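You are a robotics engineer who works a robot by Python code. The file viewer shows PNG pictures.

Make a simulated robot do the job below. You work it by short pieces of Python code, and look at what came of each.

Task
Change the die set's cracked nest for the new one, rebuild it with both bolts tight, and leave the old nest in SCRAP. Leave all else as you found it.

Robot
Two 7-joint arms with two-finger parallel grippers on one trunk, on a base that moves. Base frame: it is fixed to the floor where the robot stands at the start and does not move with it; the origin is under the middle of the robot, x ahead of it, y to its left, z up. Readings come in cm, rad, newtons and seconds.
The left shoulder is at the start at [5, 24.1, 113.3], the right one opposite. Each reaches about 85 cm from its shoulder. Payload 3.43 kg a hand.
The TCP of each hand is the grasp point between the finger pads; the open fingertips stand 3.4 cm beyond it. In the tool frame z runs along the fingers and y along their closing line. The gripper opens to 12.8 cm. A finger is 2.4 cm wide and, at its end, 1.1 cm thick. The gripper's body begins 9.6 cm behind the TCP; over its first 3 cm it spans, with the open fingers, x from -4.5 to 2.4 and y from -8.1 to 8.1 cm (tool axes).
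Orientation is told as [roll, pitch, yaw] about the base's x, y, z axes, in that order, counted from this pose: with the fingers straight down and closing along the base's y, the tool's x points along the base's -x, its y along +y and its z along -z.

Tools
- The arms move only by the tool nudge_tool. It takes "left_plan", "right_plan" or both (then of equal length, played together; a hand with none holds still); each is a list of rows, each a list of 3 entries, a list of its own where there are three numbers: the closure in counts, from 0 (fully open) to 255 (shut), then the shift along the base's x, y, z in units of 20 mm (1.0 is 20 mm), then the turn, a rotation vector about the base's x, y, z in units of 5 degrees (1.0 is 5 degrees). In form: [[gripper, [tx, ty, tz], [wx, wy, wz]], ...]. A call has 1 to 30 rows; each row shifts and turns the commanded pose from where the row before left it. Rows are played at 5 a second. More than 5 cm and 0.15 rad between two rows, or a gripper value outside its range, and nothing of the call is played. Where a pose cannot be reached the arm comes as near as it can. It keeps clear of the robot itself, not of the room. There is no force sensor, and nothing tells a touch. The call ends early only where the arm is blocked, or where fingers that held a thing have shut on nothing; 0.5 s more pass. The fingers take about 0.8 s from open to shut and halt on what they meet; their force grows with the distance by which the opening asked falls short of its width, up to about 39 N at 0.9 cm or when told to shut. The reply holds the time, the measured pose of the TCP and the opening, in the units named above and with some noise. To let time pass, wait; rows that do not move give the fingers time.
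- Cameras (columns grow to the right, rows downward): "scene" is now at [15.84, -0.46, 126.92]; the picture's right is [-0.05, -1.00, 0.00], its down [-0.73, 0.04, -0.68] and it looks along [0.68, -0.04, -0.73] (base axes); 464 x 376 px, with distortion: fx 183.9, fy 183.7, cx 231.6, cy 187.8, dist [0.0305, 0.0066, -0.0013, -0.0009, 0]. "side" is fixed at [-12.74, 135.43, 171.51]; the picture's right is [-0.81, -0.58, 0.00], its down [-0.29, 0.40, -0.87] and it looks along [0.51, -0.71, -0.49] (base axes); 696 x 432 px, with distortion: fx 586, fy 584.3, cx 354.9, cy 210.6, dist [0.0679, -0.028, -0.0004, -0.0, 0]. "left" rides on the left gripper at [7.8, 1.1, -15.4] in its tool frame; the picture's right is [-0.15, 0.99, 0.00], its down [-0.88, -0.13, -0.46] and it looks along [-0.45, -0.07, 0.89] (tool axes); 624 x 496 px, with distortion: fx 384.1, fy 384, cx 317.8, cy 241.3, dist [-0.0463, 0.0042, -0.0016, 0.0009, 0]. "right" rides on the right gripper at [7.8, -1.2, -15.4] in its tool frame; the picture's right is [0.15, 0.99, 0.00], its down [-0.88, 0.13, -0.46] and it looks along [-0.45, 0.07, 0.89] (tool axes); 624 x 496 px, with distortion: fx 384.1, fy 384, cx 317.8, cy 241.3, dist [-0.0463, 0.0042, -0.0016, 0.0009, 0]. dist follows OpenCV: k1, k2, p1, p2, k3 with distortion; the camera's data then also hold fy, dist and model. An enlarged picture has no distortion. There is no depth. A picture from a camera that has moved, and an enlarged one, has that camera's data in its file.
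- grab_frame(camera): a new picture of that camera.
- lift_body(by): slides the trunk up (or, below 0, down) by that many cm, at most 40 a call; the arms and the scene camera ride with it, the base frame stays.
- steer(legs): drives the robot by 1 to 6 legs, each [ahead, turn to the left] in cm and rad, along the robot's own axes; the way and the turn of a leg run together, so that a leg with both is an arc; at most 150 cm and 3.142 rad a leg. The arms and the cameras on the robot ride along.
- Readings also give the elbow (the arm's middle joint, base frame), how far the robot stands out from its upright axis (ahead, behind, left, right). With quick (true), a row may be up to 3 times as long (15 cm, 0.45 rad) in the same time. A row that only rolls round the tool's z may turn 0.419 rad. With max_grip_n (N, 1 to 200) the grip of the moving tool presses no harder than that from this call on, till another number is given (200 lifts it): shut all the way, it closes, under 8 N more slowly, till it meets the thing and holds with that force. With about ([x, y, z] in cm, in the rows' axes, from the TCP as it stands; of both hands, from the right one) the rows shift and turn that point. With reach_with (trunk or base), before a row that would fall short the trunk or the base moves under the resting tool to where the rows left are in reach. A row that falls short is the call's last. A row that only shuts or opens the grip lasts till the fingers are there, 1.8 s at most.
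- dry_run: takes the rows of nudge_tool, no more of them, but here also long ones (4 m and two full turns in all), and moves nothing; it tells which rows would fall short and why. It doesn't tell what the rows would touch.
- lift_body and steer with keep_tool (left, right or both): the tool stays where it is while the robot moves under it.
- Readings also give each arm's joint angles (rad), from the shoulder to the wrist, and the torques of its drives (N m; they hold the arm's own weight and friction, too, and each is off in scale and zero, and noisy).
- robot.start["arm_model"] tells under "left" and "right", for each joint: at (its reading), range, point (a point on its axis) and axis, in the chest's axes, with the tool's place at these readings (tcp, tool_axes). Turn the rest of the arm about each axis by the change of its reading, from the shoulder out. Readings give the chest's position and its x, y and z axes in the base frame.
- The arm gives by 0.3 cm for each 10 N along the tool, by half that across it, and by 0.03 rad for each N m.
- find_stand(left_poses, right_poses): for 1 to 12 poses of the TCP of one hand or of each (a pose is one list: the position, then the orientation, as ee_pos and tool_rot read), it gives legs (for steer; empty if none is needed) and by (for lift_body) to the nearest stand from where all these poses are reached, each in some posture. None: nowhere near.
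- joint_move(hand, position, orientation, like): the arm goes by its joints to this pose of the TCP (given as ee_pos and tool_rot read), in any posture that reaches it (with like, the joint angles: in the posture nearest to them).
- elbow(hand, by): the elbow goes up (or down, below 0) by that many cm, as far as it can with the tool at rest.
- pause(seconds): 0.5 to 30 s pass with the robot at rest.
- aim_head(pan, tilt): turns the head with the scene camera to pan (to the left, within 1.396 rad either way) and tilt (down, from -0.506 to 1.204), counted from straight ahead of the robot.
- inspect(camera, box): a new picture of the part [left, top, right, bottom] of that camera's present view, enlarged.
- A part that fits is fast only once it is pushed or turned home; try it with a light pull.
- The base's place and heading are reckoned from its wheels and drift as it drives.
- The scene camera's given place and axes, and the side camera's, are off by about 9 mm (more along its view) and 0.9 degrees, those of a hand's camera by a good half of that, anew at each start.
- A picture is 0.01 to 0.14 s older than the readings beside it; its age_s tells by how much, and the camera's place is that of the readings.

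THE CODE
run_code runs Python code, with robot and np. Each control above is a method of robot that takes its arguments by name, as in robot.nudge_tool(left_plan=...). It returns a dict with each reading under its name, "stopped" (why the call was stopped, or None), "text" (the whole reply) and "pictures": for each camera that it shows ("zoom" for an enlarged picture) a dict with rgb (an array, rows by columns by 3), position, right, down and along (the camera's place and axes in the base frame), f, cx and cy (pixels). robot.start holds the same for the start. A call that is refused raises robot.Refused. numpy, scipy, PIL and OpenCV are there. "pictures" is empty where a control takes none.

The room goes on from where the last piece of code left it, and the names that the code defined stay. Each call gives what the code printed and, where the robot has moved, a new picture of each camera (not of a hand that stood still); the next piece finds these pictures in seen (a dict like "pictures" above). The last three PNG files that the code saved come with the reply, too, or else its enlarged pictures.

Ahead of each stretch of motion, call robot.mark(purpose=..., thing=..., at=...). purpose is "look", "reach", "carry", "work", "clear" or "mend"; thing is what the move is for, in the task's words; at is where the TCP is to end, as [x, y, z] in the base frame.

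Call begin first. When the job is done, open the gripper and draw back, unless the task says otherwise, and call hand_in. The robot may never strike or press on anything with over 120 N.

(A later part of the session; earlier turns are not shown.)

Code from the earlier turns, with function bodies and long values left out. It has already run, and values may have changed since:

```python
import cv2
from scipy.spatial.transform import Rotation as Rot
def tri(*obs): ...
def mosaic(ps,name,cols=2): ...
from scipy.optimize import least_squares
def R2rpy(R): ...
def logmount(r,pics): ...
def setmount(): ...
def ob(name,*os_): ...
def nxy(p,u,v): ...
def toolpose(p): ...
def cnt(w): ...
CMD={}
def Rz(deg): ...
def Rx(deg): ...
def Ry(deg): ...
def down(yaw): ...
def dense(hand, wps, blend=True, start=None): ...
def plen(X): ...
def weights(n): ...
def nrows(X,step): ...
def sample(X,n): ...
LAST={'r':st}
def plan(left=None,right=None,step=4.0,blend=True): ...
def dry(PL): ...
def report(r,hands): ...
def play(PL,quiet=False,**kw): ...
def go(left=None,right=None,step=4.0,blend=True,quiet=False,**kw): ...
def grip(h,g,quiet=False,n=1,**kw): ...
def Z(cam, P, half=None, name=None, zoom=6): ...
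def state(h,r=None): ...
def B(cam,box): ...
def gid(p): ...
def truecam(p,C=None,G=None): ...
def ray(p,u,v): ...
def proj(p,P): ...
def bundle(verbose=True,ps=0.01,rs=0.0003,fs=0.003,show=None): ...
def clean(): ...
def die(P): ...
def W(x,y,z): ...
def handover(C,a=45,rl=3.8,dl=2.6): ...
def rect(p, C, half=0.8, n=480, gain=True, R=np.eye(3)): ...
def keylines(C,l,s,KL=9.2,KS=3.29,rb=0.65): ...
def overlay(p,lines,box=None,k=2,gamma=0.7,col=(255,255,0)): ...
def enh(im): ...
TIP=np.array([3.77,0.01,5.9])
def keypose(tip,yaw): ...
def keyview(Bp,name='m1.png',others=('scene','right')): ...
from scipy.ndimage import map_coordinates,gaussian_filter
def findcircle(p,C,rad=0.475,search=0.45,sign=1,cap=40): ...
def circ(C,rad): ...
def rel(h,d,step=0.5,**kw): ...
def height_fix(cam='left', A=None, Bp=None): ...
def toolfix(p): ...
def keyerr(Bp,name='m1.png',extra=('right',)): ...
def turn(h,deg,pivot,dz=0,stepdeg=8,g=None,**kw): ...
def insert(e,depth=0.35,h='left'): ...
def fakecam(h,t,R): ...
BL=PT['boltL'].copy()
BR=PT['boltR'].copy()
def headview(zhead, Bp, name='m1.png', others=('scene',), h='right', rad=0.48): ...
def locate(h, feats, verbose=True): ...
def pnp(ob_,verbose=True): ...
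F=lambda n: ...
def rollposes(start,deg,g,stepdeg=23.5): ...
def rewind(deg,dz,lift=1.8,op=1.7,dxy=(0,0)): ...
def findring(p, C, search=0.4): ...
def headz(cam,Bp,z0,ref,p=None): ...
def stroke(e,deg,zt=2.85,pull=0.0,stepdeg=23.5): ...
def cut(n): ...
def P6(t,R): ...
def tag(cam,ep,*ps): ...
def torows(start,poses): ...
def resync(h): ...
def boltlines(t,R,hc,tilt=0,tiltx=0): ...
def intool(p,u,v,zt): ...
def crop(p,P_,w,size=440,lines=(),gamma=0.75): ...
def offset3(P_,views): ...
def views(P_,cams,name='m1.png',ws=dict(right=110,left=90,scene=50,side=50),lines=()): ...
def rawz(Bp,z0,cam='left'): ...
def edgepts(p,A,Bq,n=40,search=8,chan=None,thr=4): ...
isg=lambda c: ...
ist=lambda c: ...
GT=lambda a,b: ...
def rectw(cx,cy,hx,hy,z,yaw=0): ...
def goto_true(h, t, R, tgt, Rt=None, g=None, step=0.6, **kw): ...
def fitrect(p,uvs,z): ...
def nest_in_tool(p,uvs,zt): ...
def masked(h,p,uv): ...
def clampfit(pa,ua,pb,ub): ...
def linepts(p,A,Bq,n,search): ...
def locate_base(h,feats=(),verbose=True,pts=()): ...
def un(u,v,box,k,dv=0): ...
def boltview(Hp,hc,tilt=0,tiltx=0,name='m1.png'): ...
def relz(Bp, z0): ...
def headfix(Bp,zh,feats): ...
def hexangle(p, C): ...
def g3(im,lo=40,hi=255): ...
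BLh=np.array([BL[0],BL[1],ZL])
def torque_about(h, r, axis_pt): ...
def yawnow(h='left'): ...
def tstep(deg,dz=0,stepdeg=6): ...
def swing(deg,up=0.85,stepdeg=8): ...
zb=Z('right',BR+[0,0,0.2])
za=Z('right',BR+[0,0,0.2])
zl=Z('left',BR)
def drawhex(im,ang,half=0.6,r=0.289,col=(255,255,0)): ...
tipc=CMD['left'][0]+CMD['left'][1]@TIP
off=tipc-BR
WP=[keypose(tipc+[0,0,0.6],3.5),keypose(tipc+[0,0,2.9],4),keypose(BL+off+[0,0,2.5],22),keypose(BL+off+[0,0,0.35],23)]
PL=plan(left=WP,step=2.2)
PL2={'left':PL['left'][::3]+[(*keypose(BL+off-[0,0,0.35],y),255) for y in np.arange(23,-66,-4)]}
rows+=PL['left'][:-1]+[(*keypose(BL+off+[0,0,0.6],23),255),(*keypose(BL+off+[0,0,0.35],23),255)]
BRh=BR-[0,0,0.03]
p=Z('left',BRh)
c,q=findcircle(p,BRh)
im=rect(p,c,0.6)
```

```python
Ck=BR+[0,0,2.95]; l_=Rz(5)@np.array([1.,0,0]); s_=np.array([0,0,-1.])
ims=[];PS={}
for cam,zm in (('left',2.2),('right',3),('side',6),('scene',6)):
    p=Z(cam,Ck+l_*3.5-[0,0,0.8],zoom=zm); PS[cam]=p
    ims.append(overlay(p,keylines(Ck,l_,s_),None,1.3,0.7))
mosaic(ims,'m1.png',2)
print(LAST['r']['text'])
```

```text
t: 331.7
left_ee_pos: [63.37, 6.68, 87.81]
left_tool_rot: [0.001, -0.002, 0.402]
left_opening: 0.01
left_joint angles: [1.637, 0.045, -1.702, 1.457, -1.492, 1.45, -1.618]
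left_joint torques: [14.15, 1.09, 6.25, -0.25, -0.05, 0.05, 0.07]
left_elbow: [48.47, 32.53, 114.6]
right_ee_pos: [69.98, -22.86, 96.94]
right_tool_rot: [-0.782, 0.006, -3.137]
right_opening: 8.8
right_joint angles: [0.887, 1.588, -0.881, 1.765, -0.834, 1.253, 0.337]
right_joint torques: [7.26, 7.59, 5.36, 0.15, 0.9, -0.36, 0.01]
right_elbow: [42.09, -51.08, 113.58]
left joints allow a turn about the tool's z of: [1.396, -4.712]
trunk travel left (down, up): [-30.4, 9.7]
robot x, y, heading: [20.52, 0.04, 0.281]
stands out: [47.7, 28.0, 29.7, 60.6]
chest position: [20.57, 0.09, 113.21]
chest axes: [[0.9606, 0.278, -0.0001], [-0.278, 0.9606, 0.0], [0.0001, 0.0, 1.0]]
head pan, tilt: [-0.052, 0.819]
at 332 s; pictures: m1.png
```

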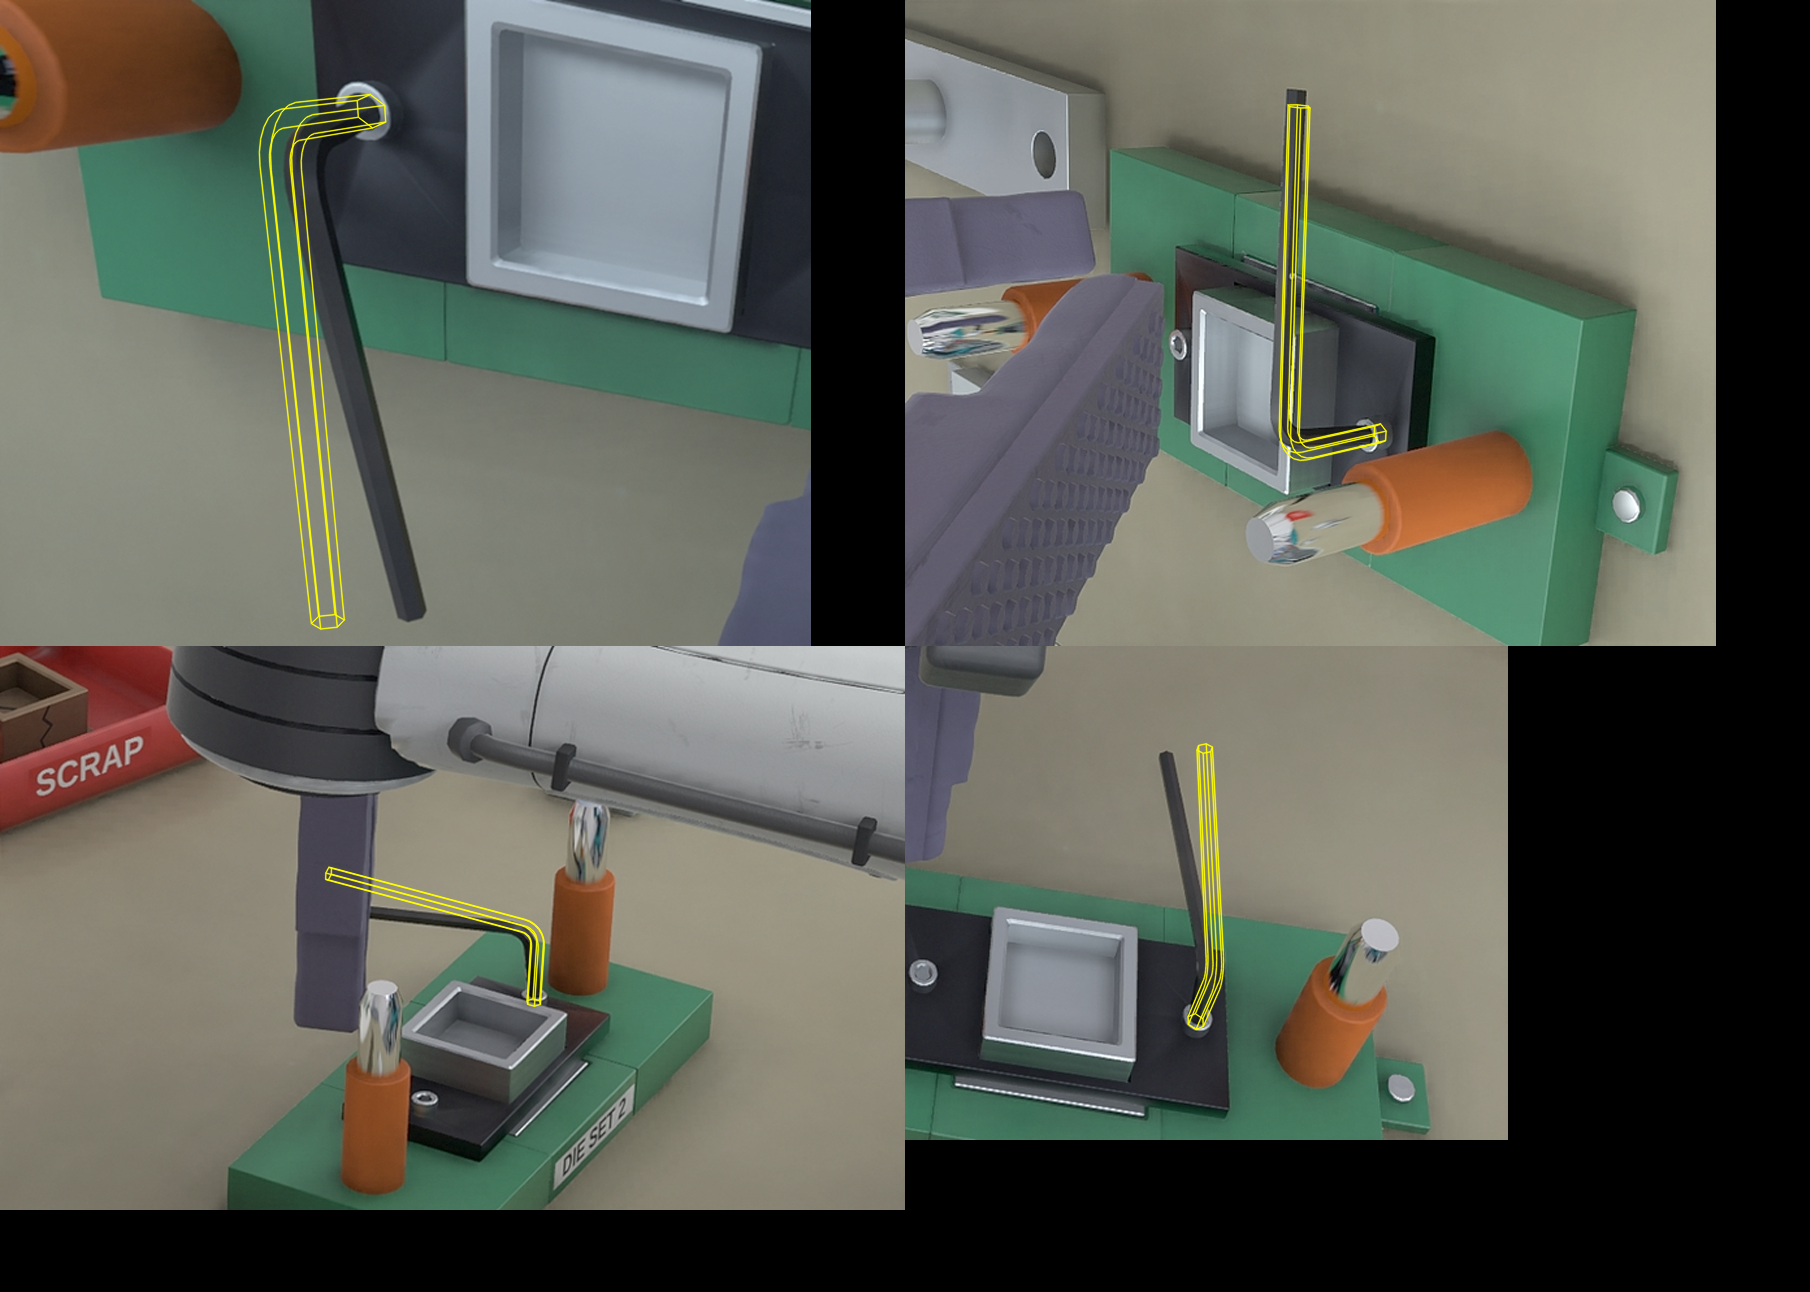

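```python
def keyfrom(x):
    # x: tip position (3), yaw, droop, lean in degrees
    Rk=Rz(x[3])@Ry(x[4])@Rx(x[5]); l=Rk[:,0]; s=-Rk[:,2]
    return np.array(x[:3])-s*3.29,l,s
def keysil(p,x,n=14):
    # silhouette sample points (uv, outward normal) of both straight parts
    L=keylines(*keyfrom(x))[:6]; out=[]
    for i,j,ts in ((0,1,np.linspace(0.03,0.97,n)),(7,8,np.linspace(0.05,0.7,6))):
        for t in ts:
            uv=np.array([proj(p,ln[i]+(ln[j]-ln[i])*t) for ln in L]); d=proj(p,L[0][j])-proj(p,L[0][i]); d/=np.linalg.norm(d); nn=np.array([-d[1],d[0]])
            k=uv@nn; out+=[(uv[k.argmax()],nn),(uv[k.argmin()],-nn)]
    uv=np.array([proj(p,ln[0]) for ln in L]); d=proj(p,L[0][0])-proj(p,L[0][1]); d/=np.linalg.norm(d); out+=[(uv[(uv@d).argmax()],d)]*2
    return out
def keyfit(PS,x0,prior=(0.06,0.06,0.1,20,20,20),searches=(8,4,2),wts={'left':1,'right':0.6,'side':0.4,'scene':0.4}):
    x=np.array(x0,float); G={c:gaussian_filter(np.log(p['rgb'].astype(float).mean(2)+10),0.8) for c,p in PS.items()}
    for S in searches:
        obs=[]
        for c,p in PS.items():
            for k,(uv,nn) in enumerate(keysil(p,x)):
                ss=np.arange(-S,S+.01,0.25); pts=uv+ss[:,None]*nn
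                g=(map_coordinates(G[c],(pts+nn).T[::-1],order=1,mode='nearest')-map_coordinates(G[c],(pts-nn).T[::-1],order=1,mode='nearest'))
                if g.max()>0.2: obs.append((c,k,pts[g.argmax()],nn))
        def res(y):
            sil={c:keysil(p,y) for c,p in PS.items()}
            a=np.array([(sil[c][k][0]-uv)@nn*wts[c[:5].rstrip('0123456789')] for c,k,uv,nn in obs]); a=np.sign(a)*np.sqrt(np.log1p(a*a))
            return np.concatenate([a,(y-x0)/np.array(prior)])
        s=least_squares(res,x,x_scale=[.1]*3+[1]*3); x=s.x
    print('key',x.round(2),'n',len(obs),'med',np.median(abs(s.fun[:-6])).round(2)); return x
print(tri((PS['left'],316,472),(PS['right'],301,72),(PS['scene'],201,85)))
xk=keyfit(PS,np.array([*(BR-[0,0,0.33]),11,6,-6]))
mosaic([overlay(p,keylines(*keyfrom(xk)),None,1.3,0.7) for p in PS.values()],'m1.png',2)
print(keyfrom(xk))
```

```text
(array([69.63, -2.31, 83.69]), [0.03, 0.01, 0.03])
key [60.45 -4.38 81.44 10.95  6.44 -5.47] n 143 med 0.2
(array([60.7514, -4.0017, 84.6973]), array([ 0.9756,  0.1888, -0.1121]), array([-0.0915, -0.1148, -0.9892]))
at 332 s; pictures: m1.png
```

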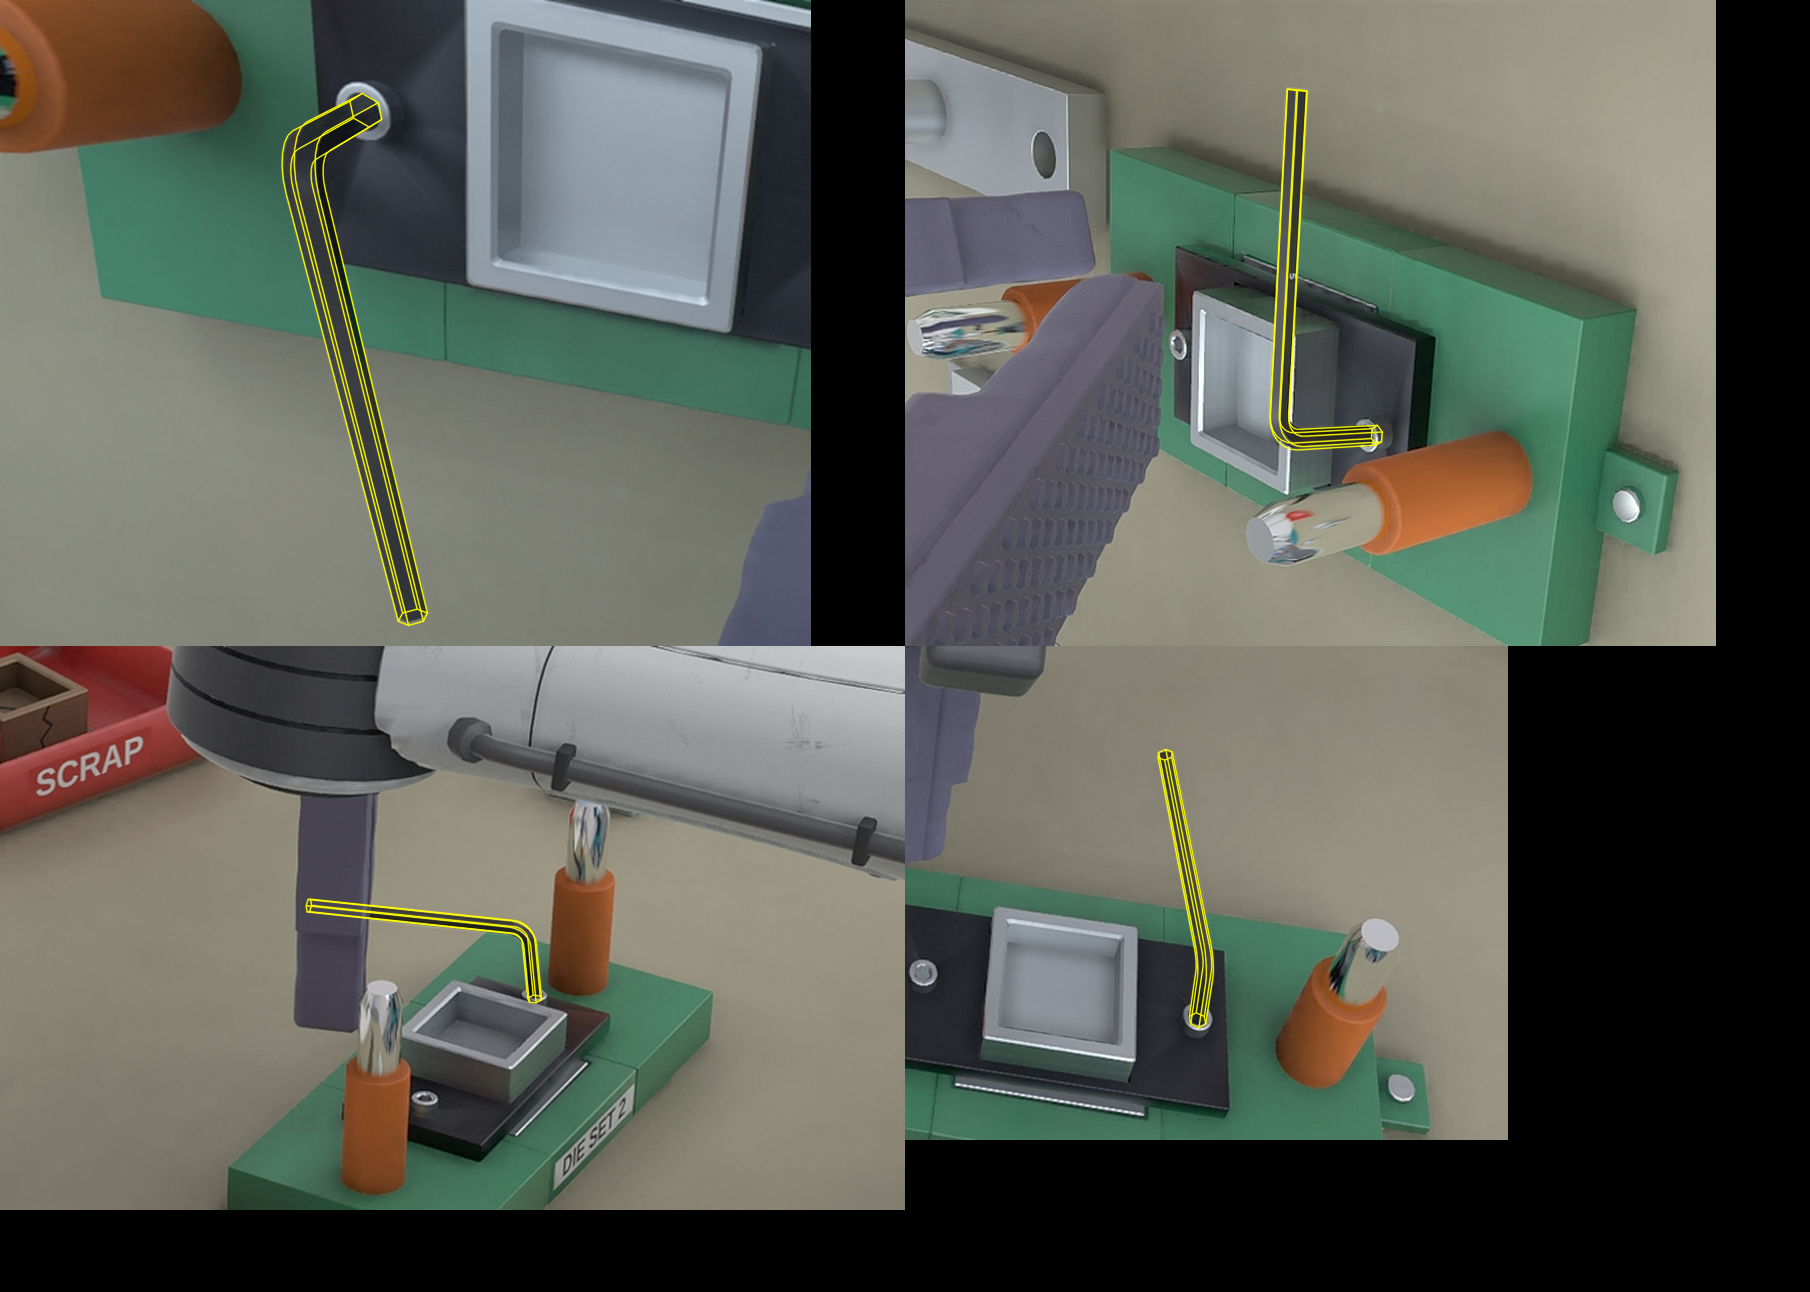

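```python
def keygrasp(x,rl=3.77,dl=2.3):
    C,l,s=keyfrom(x); Rg=np.stack([-l,np.cross(s,-l),s],1); return C+l*rl-s*dl,Rg
tg,Rg=keygrasp(xk); print(tg,np.degrees(R2rpy(Rg)))
g=cnt(2.6); p0=CMD['left'][0]
PL=plan(left=[(p0+[0.5,-2.0,1.6],None,g),(tg-Rg[:,2]*3.2,Rg,g),(tg,Rg,g)],step=1.8); dry(PL)
for a in PL['left']: print((a[0]+a[1][:,2]*3.4).round(2),a[2])
```

```text
[64.6398 -3.0258 86.5497] [-5.4691  6.4389 10.9543]
9 rows; every row is in reach
[63.49  5.89 84.99] 238.69128795270612
[63.74  4.68 85.68] 216.59592219621126
[63.99  3.05 86.11] 203.98662349064065
[64.17  1.37 86.18] 203.20312499999997
[64.34 -0.29 86.24] 203.20312499999997
[64.5  -1.95 86.17] 203.20312499999997
[64.49 -3.12 85.06] 203.20312499999997
[64.39 -3.34 83.84] 203.20312499999997
[64.33 -3.42 83.19] 203.20312499999997
at 332 s; pictures: scene, side
```

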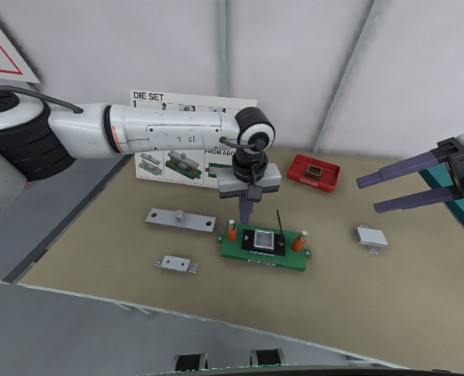

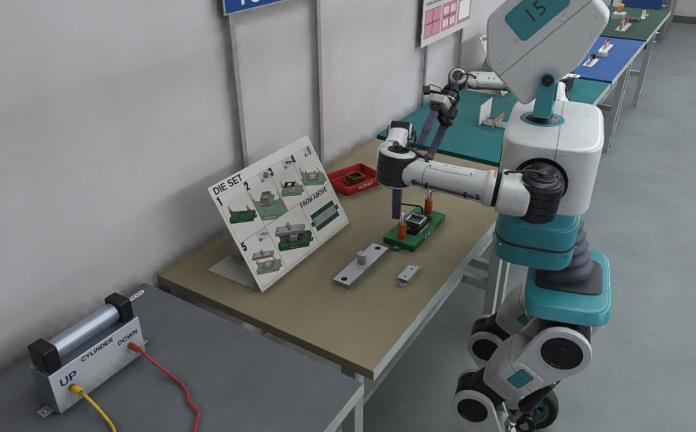

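```python
robot.mark(purpose='mend',thing='hex key left standing in the right bolt',at=[float(x) for x in tg])
r=play(PL)
height_fix(A=BLh,Bp=BRh)
def keypics(x,cams=(('left',3),('right',3),('side',6),('scene',6))):
    C,l,s=keyfrom(x); return {cam:Z(cam,C+l*(1.0 if cam=='left' else 3.5)+s*0.8,zoom=zm) for cam,zm in cams}
PS=keypics(xk); t,R=toolfix(PS['left']); C,l,s=keyfrom(xk)
print('bend in tool',(R.T@(C-t)).round(2),'l',(R.T@l).round(3),'s',(R.T@s).round(3))
mosaic([overlay(p,keylines(*keyfrom(xk)),None,1.3,0.7) for p in PS.values()],'m1.png',2)
```

```text
left pos [64.91 -3.11 86.63] rpy [-5.62  6.26 11.02] | off [ 0.27 -0.09  0.08] [-0.11 -0.21  0.09] | open 2.56 
   q [1.541, -0.223, -1.648, 1.082, -1.428, 1.443, -1.929] tau [14.36, 0.17, 5.74, 0.23, 0.11, -0.07, 0.05]
   t 333.7 chest [20.57, 0.08, 113.21]
cam fix [-0.073  0.062 -0.045] q 0.91 0.68 yaw err -0.19
bend in tool [3.96 0.08 2.34] l [-1.    -0.001  0.003] s [0.003 0.003 1.   ]
at 334 s; pictures: scene, left, side, m1.png
```

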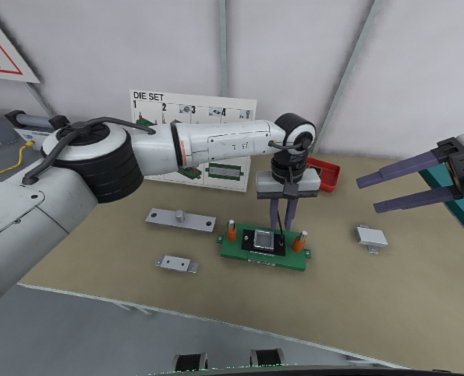

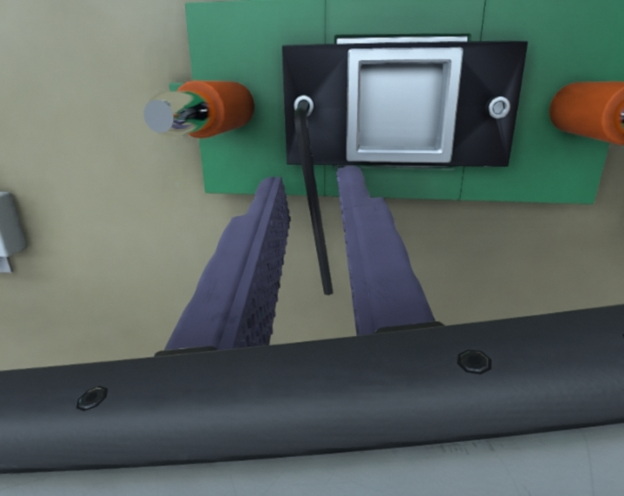

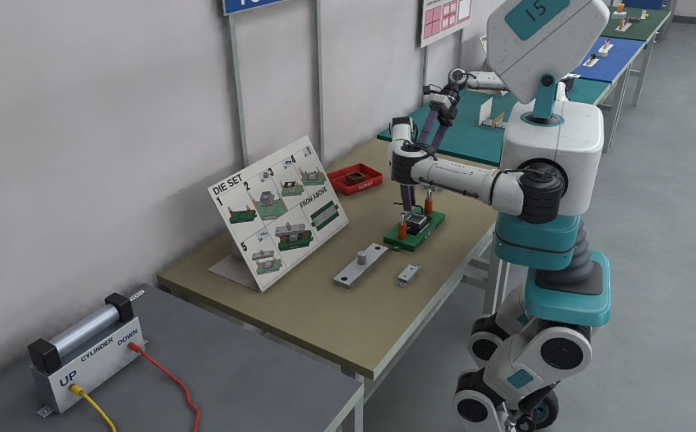

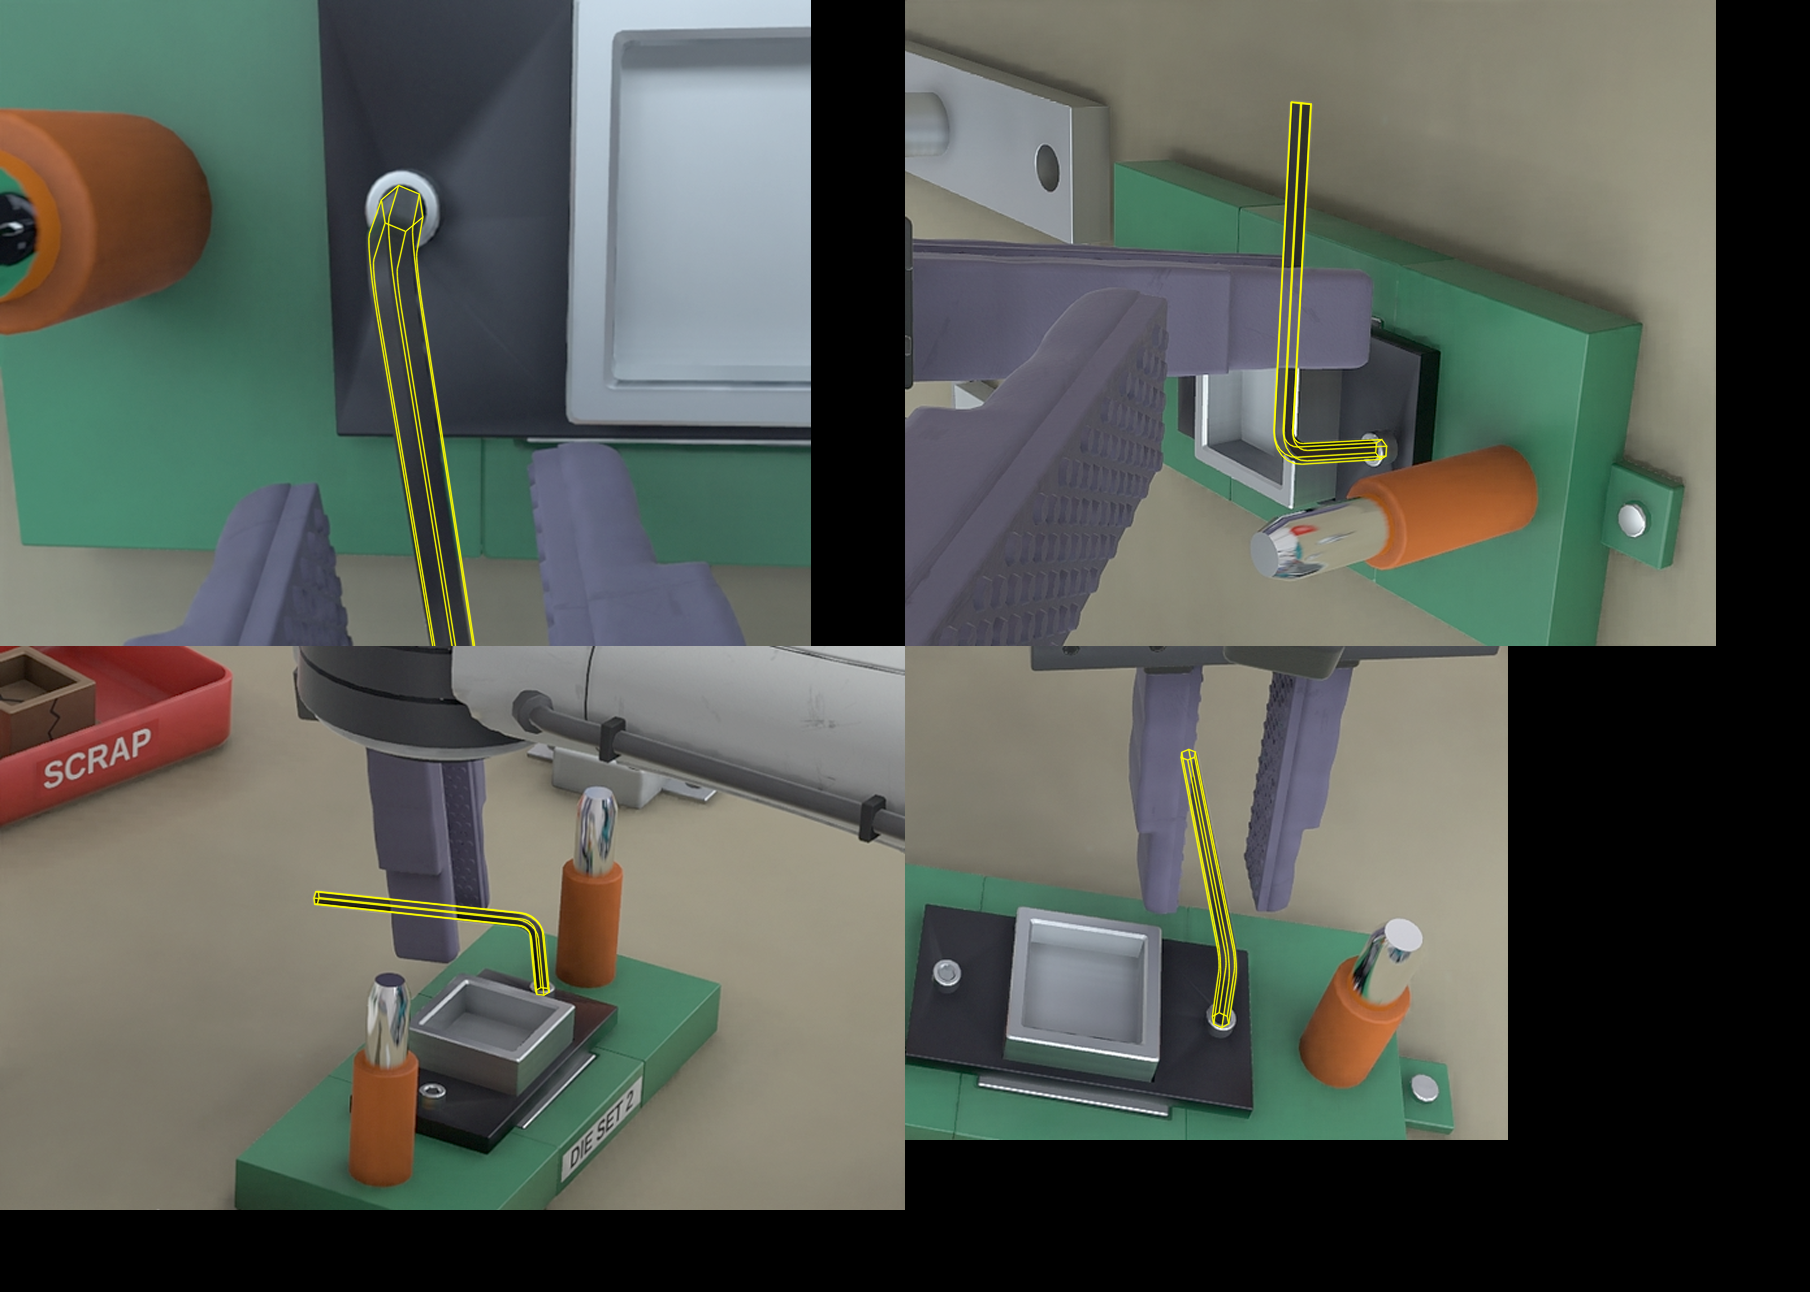

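```python
r=grip('left',255)
print(torque_about('left',LAST['r'],None).round(2))
height_fix(A=BLh,Bp=BRh)
PS=keypics(xk); t,R=toolfix(PS['left'])
xk2=keyfit(PS,xk,prior=(0.06,0.06,0.1,3,3,3),searches=(5,3,2)); C,l,s=keyfrom(xk2)
print('bend in tool',(R.T@(C-t)).round(2),'l',(R.T@l).round(3),'s',(R.T@s).round(3),'tip',(R.T@(xk2[:3]-t)).round(2))
mosaic([overlay(p,keylines(*keyfrom(xk2)),None,1.3,0.7) for p in PS.values()],'m1.png',2)
```

```text
left pos [64.74 -3.06 86.47] rpy [-5.64  6.24 10.95] | off [ 0.1  -0.04 -0.08] [-0.13 -0.23  0.02] | open 0.36 
   q [1.541, -0.222, -1.648, 1.086, -1.428, 1.443, -1.929] tau [14.06, -0.55, 5.74, -0.12, 0.25, -0.02, 0.03]
   t 334.5 chest [20.56, 0.09, 113.21]
[-0.82 -0.3   0.  ]
cam fix [0.101 0.072 0.141] q 0.91 0.70 yaw err -0.12
key [60.47 -4.36 81.48 11.33  6.72 -4.67] n 97 med 0.23
bend in tool [ 3.94 -0.02  2.33] l [-1.     0.007  0.008] s [0.008 0.016 1.   ] tip [3.97 0.04 5.62]
at 335 s; pictures: scene, left, side, m1.png
```

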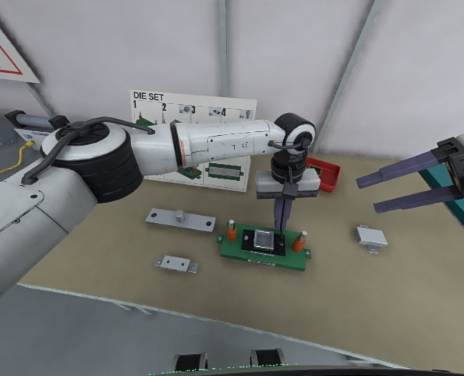

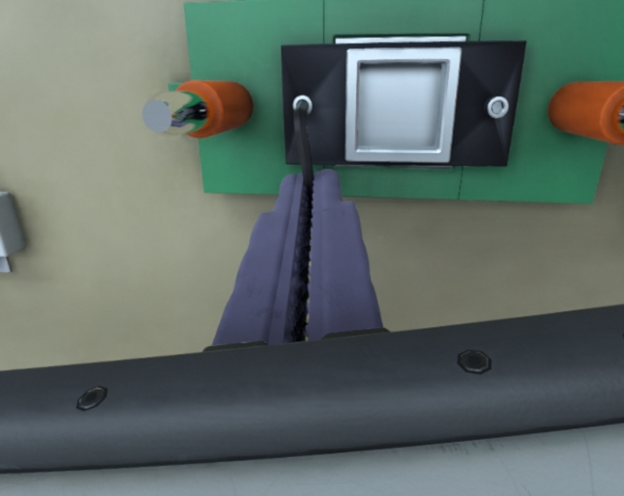

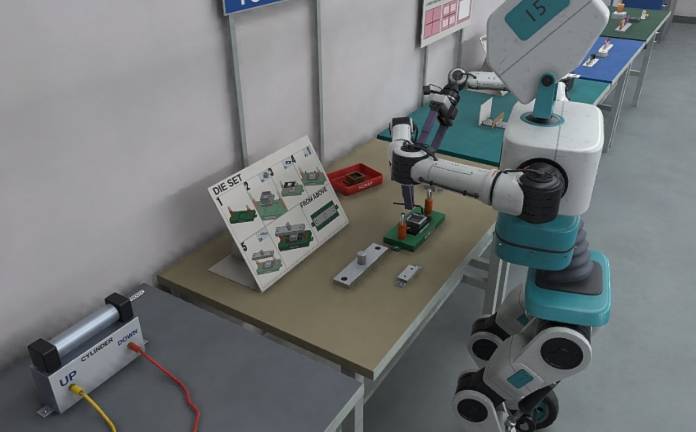

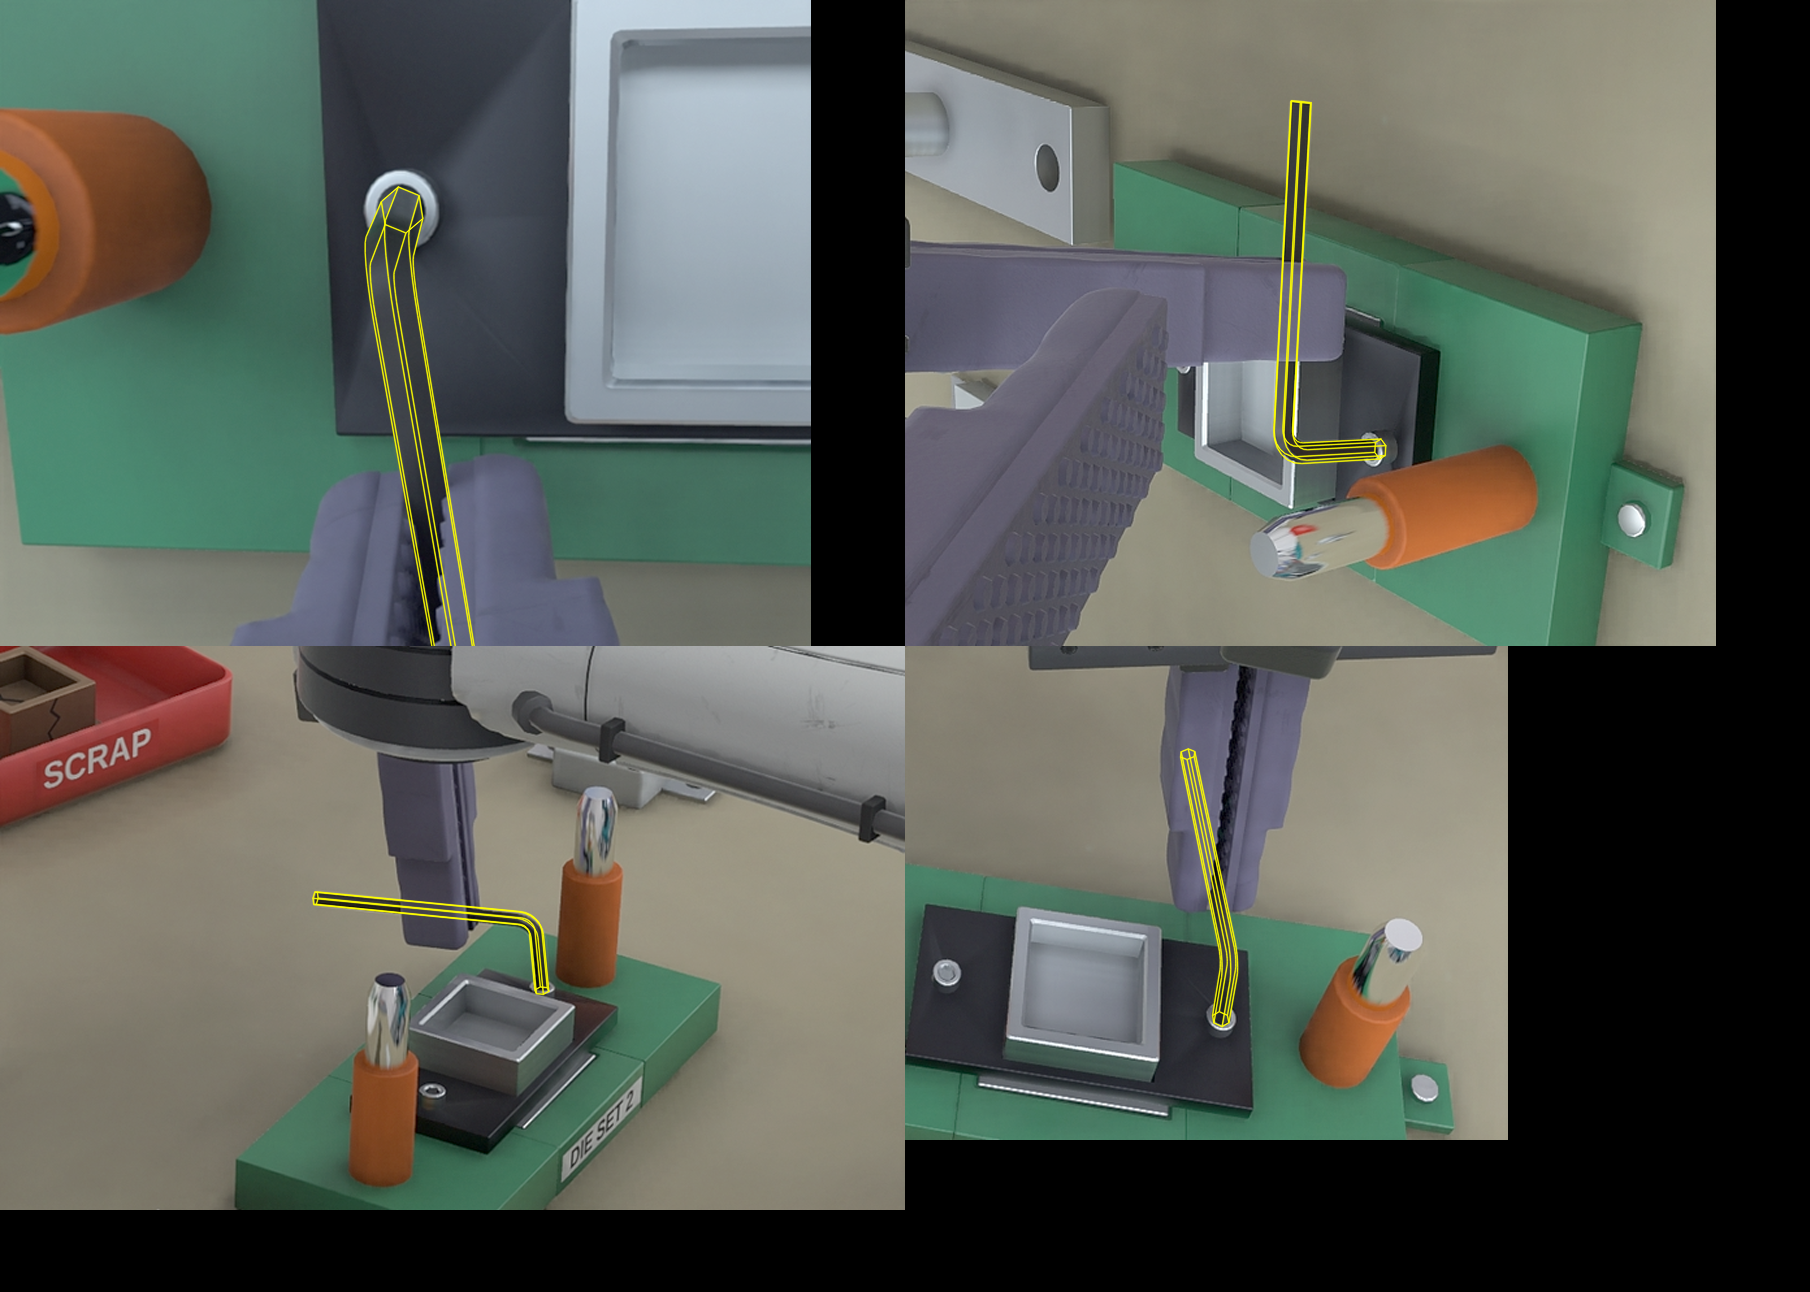

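```python
TIP=np.array([3.96,0.02,5.62]); KT=np.array([3.95,0,2.33])
p0,R0_,g=CMD['left']; tipc=p0+R0_@TIP; R1=down(7); rv=Rot.from_matrix(R1@R0_.T).as_rotvec()
rows=[]
for s,dz in ((0.25,0),(0.65,0.0),(0.95,-0.05),(1,-0.2)):
    Rs=Rot.from_rotvec(rv*s).as_matrix()@R0_; rows.append((tipc+[0,0,dz]-Rs@TIP,Rs,255))
robot.mark(purpose='mend',thing='hex key upright in the right bolt, bolt checked tight',at=[float(x) for x in keypose(tipc-[0,0,0.2],0)[0]])
r=play({'left':rows}); print(torque_about('left',r,None).round(2))
height_fix(A=BLh,Bp=BRh); e=keyerr(BRh,'m1.png',extra=('right','side'))
```

```text
left pos [64.32 -3.93 86.92] rpy [0.14 0.09 7.1 ] | off [0.13 0.   0.07] [0.13 0.11 0.1 ] | open 0.36 
   q [1.595, -0.295, -1.695, 1.11, -1.492, 1.468, -1.894] tau [12.29, -0.68, 5.06, 0.59, 0.48, -0.12, 0.02]
   t 335.5 chest [20.55, 0.1, 113.21]
[-1.56 -0.69 -0.03]
cam fix [0.094 0.014 0.104] q 0.89 0.68 yaw err -0.06
head [60.471 -4.346 81.602] q 0.68 tip [60.475 -4.377 81.415] head-tip [-0.004  0.031  0.187]
at 336 s; pictures: scene, left, side, m1.png
```

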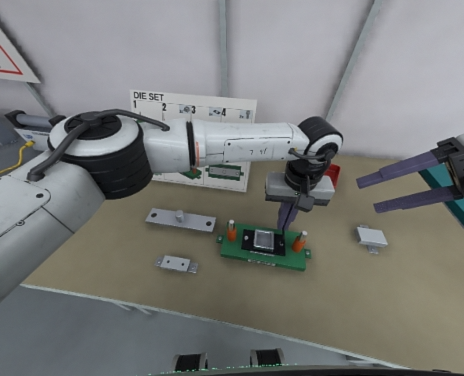

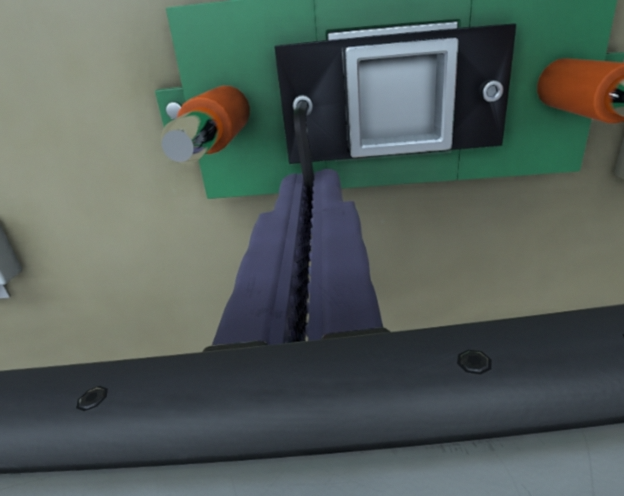

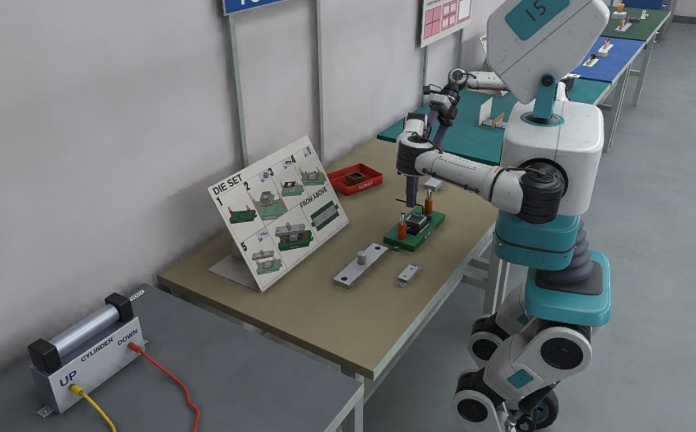

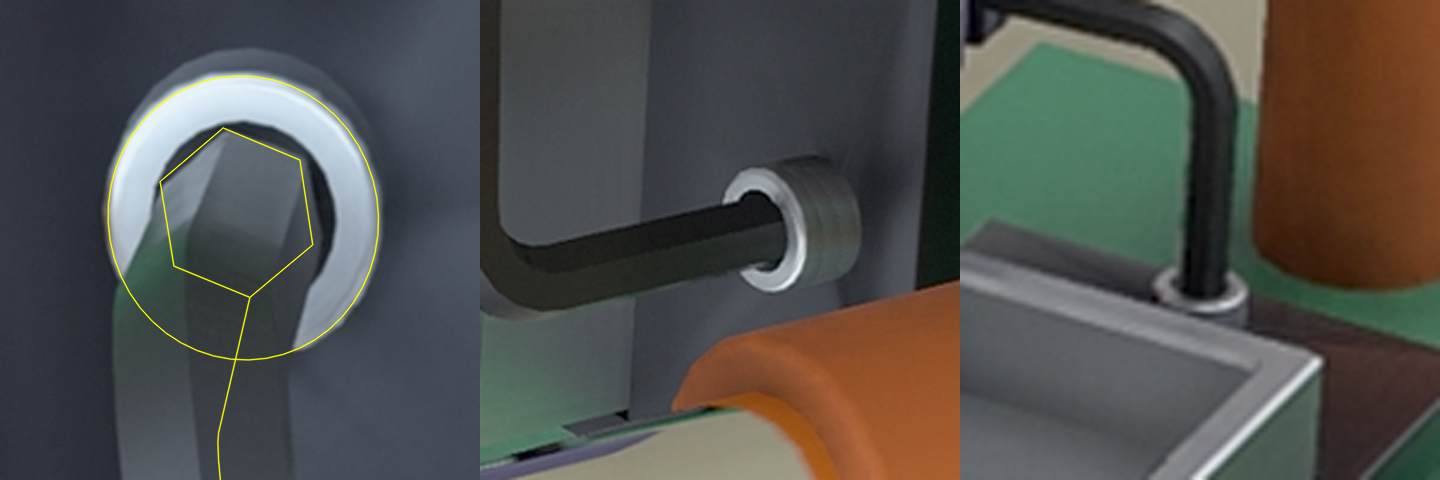

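```python
T=tstep(-8.5,stepdeg=4)
if T<-0.9:
    T2=tstep(8,stepdeg=5)
```

```text
yaw -1.5  F -2.1 -4.7  T -0.93 lag [ 0.42 -0.14  1.7 ] open 0.39 tau [11.85, -3.02, 6.23, 1.07, 0.75, -1.26, -0.71] q2 q7 -0.312 -2.014
yaw 6.5  F -2.5 0.2  T 0.03 lag [ 0.17 -0.17 -0.02] open 0.38 tau [12.03, -0.21, 5.0, 0.68, 0.72, 0.19, 0.05] q2 q7 -0.293 -1.899
at 338 s; pictures: scene, side
```

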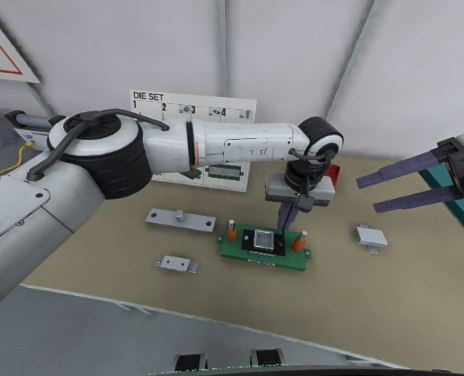

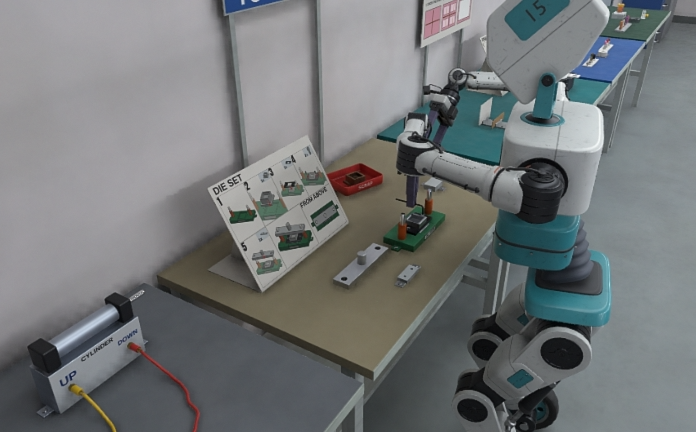

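```python
def liftout(F=(0,0),up=0.8):
    p0,R0_,g=CMD['left']; d=-np.array([F[0],F[1],0])*0.02
    r=play({'left':[(p0+d+[0,0,up*s],R0_,g) for s in (0.15,0.4,0.7,1.0)]}); print(torque_about('left',r,None).round(2)); return r
robot.mark(purpose='carry',thing='hex key to the left bolt',at=[float(x) for x in keypose(BLh+[0,0,0.35],23)[0]])
r=liftout((-2.5,0.2))
height_fix(A=BLh,Bp=BRh); e=keyerr(BRh,'m1.png',extra=('right','side'))
```

```text
left pos [64.34 -4.11 87.83] rpy [0.11 0.04 6.54] | off [ 0.09 -0.13  0.18] [0.1  0.05 0.04] | open 0.37 
   q [1.607, -0.295, -1.686, 1.112, -1.485, 1.478, -1.902] tau [13.73, 0.1, 5.72, -0.69, 0.0, 0.15, 0.02]
   t 338.9 chest [20.56, 0.08, 113.21]
[-0.09  0.51  0.02]
cam fix [ 0.039  0.122 -0.103] q 0.89 0.66 yaw err -0.10
head [60.474 -4.346 81.602] q 0.67 tip [60.435 -4.408 82.113] head-tip [ 0.039  0.062 -0.51 ]
at 339 s; pictures: scene, left, side, m1.png
```

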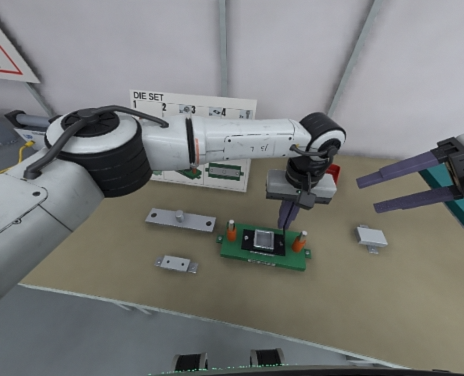

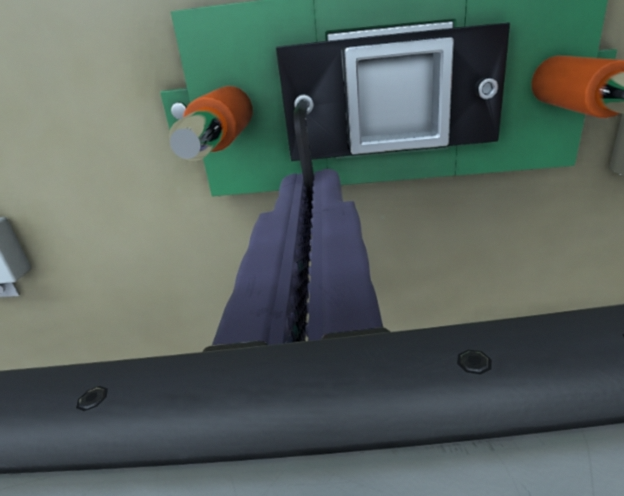

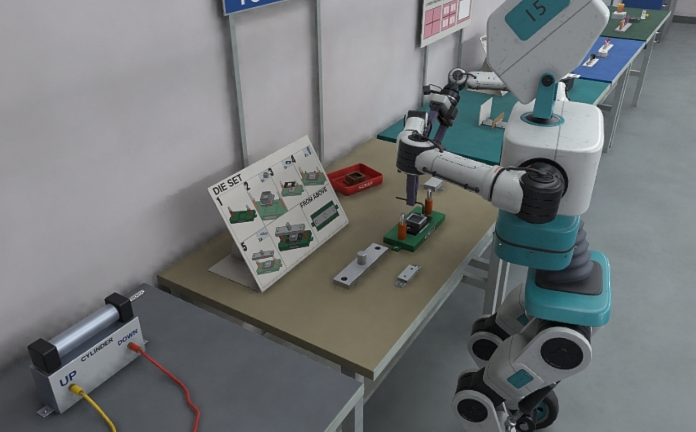

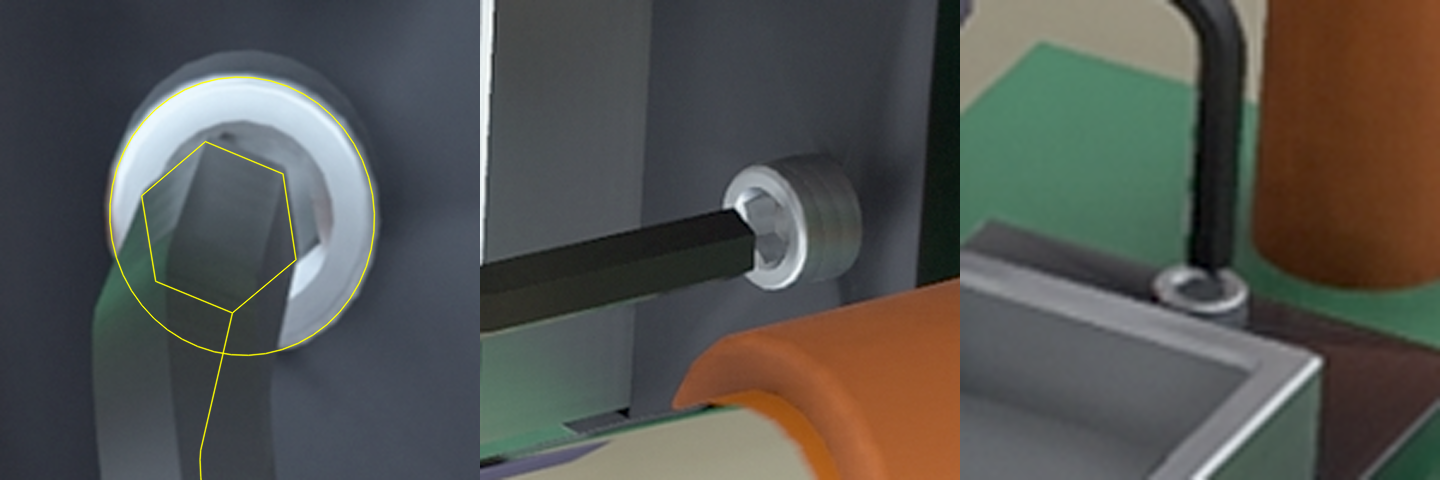

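```python
tipc=CMD['left'][0]+CMD['left'][1]@TIP; off=np.array([-0.11,0.08,0])
WP=[keypose(tipc+[0,0,2.1],7),keypose(BL+off+[0,0,2.5],22),keypose(BL+off+[0,0,0.55],23)]
PL=plan(left=WP,step=2.2); PL['left'].append((*keypose(BL+off+[0,0,0.3],23),255))
print(np.array([a[0]+a[1]@TIP for a in PL['left']]).round(2))
assert all((a[0]+a[1]@TIP)[2]>83.6 for a in PL['left'] if -3.2<(a[0]+a[1]@TIP)[1]<3.9)
r=play(PL)
height_fix(A=BLh,Bp=BRh); e=keyerr(BLh,'m1.png',extra=('right','side'))
```

```text
[[60.3  -4.28 83.02]
 [60.23 -3.16 84.07]
 [60.12 -1.35 84.13]
 [60.02  0.46 84.13]
 [59.93  2.28 84.13]
 [59.85  4.09 84.  ]
 [59.81  5.   82.97]
 [59.81  5.11 82.18]
 [59.81  5.11 81.93]]
left pos [63.59  6.7  87.76] rpy [-0.06  0.06 23.12] | off [0.13 0.06 0.21] [-0.08  0.03  0.12] | open 0.37 
   q [1.639, 0.045, -1.717, 1.445, -1.484, 1.438, -1.625] tau [14.0, 0.24, 6.4, -0.15, -0.08, 0.0, 0.04]
   t 341.0 chest [20.5, -0.02, 113.13]
cam fix [ 0.076 -0.038 -0.03 ] q 0.71 0.91 yaw err -0.02
head [59.919  5.025 81.64 ] q 0.70 tip [60.016  5.116 82.118] head-tip [-0.097 -0.091 -0.478]
at 341 s; pictures: scene, left, side, m1.png
```

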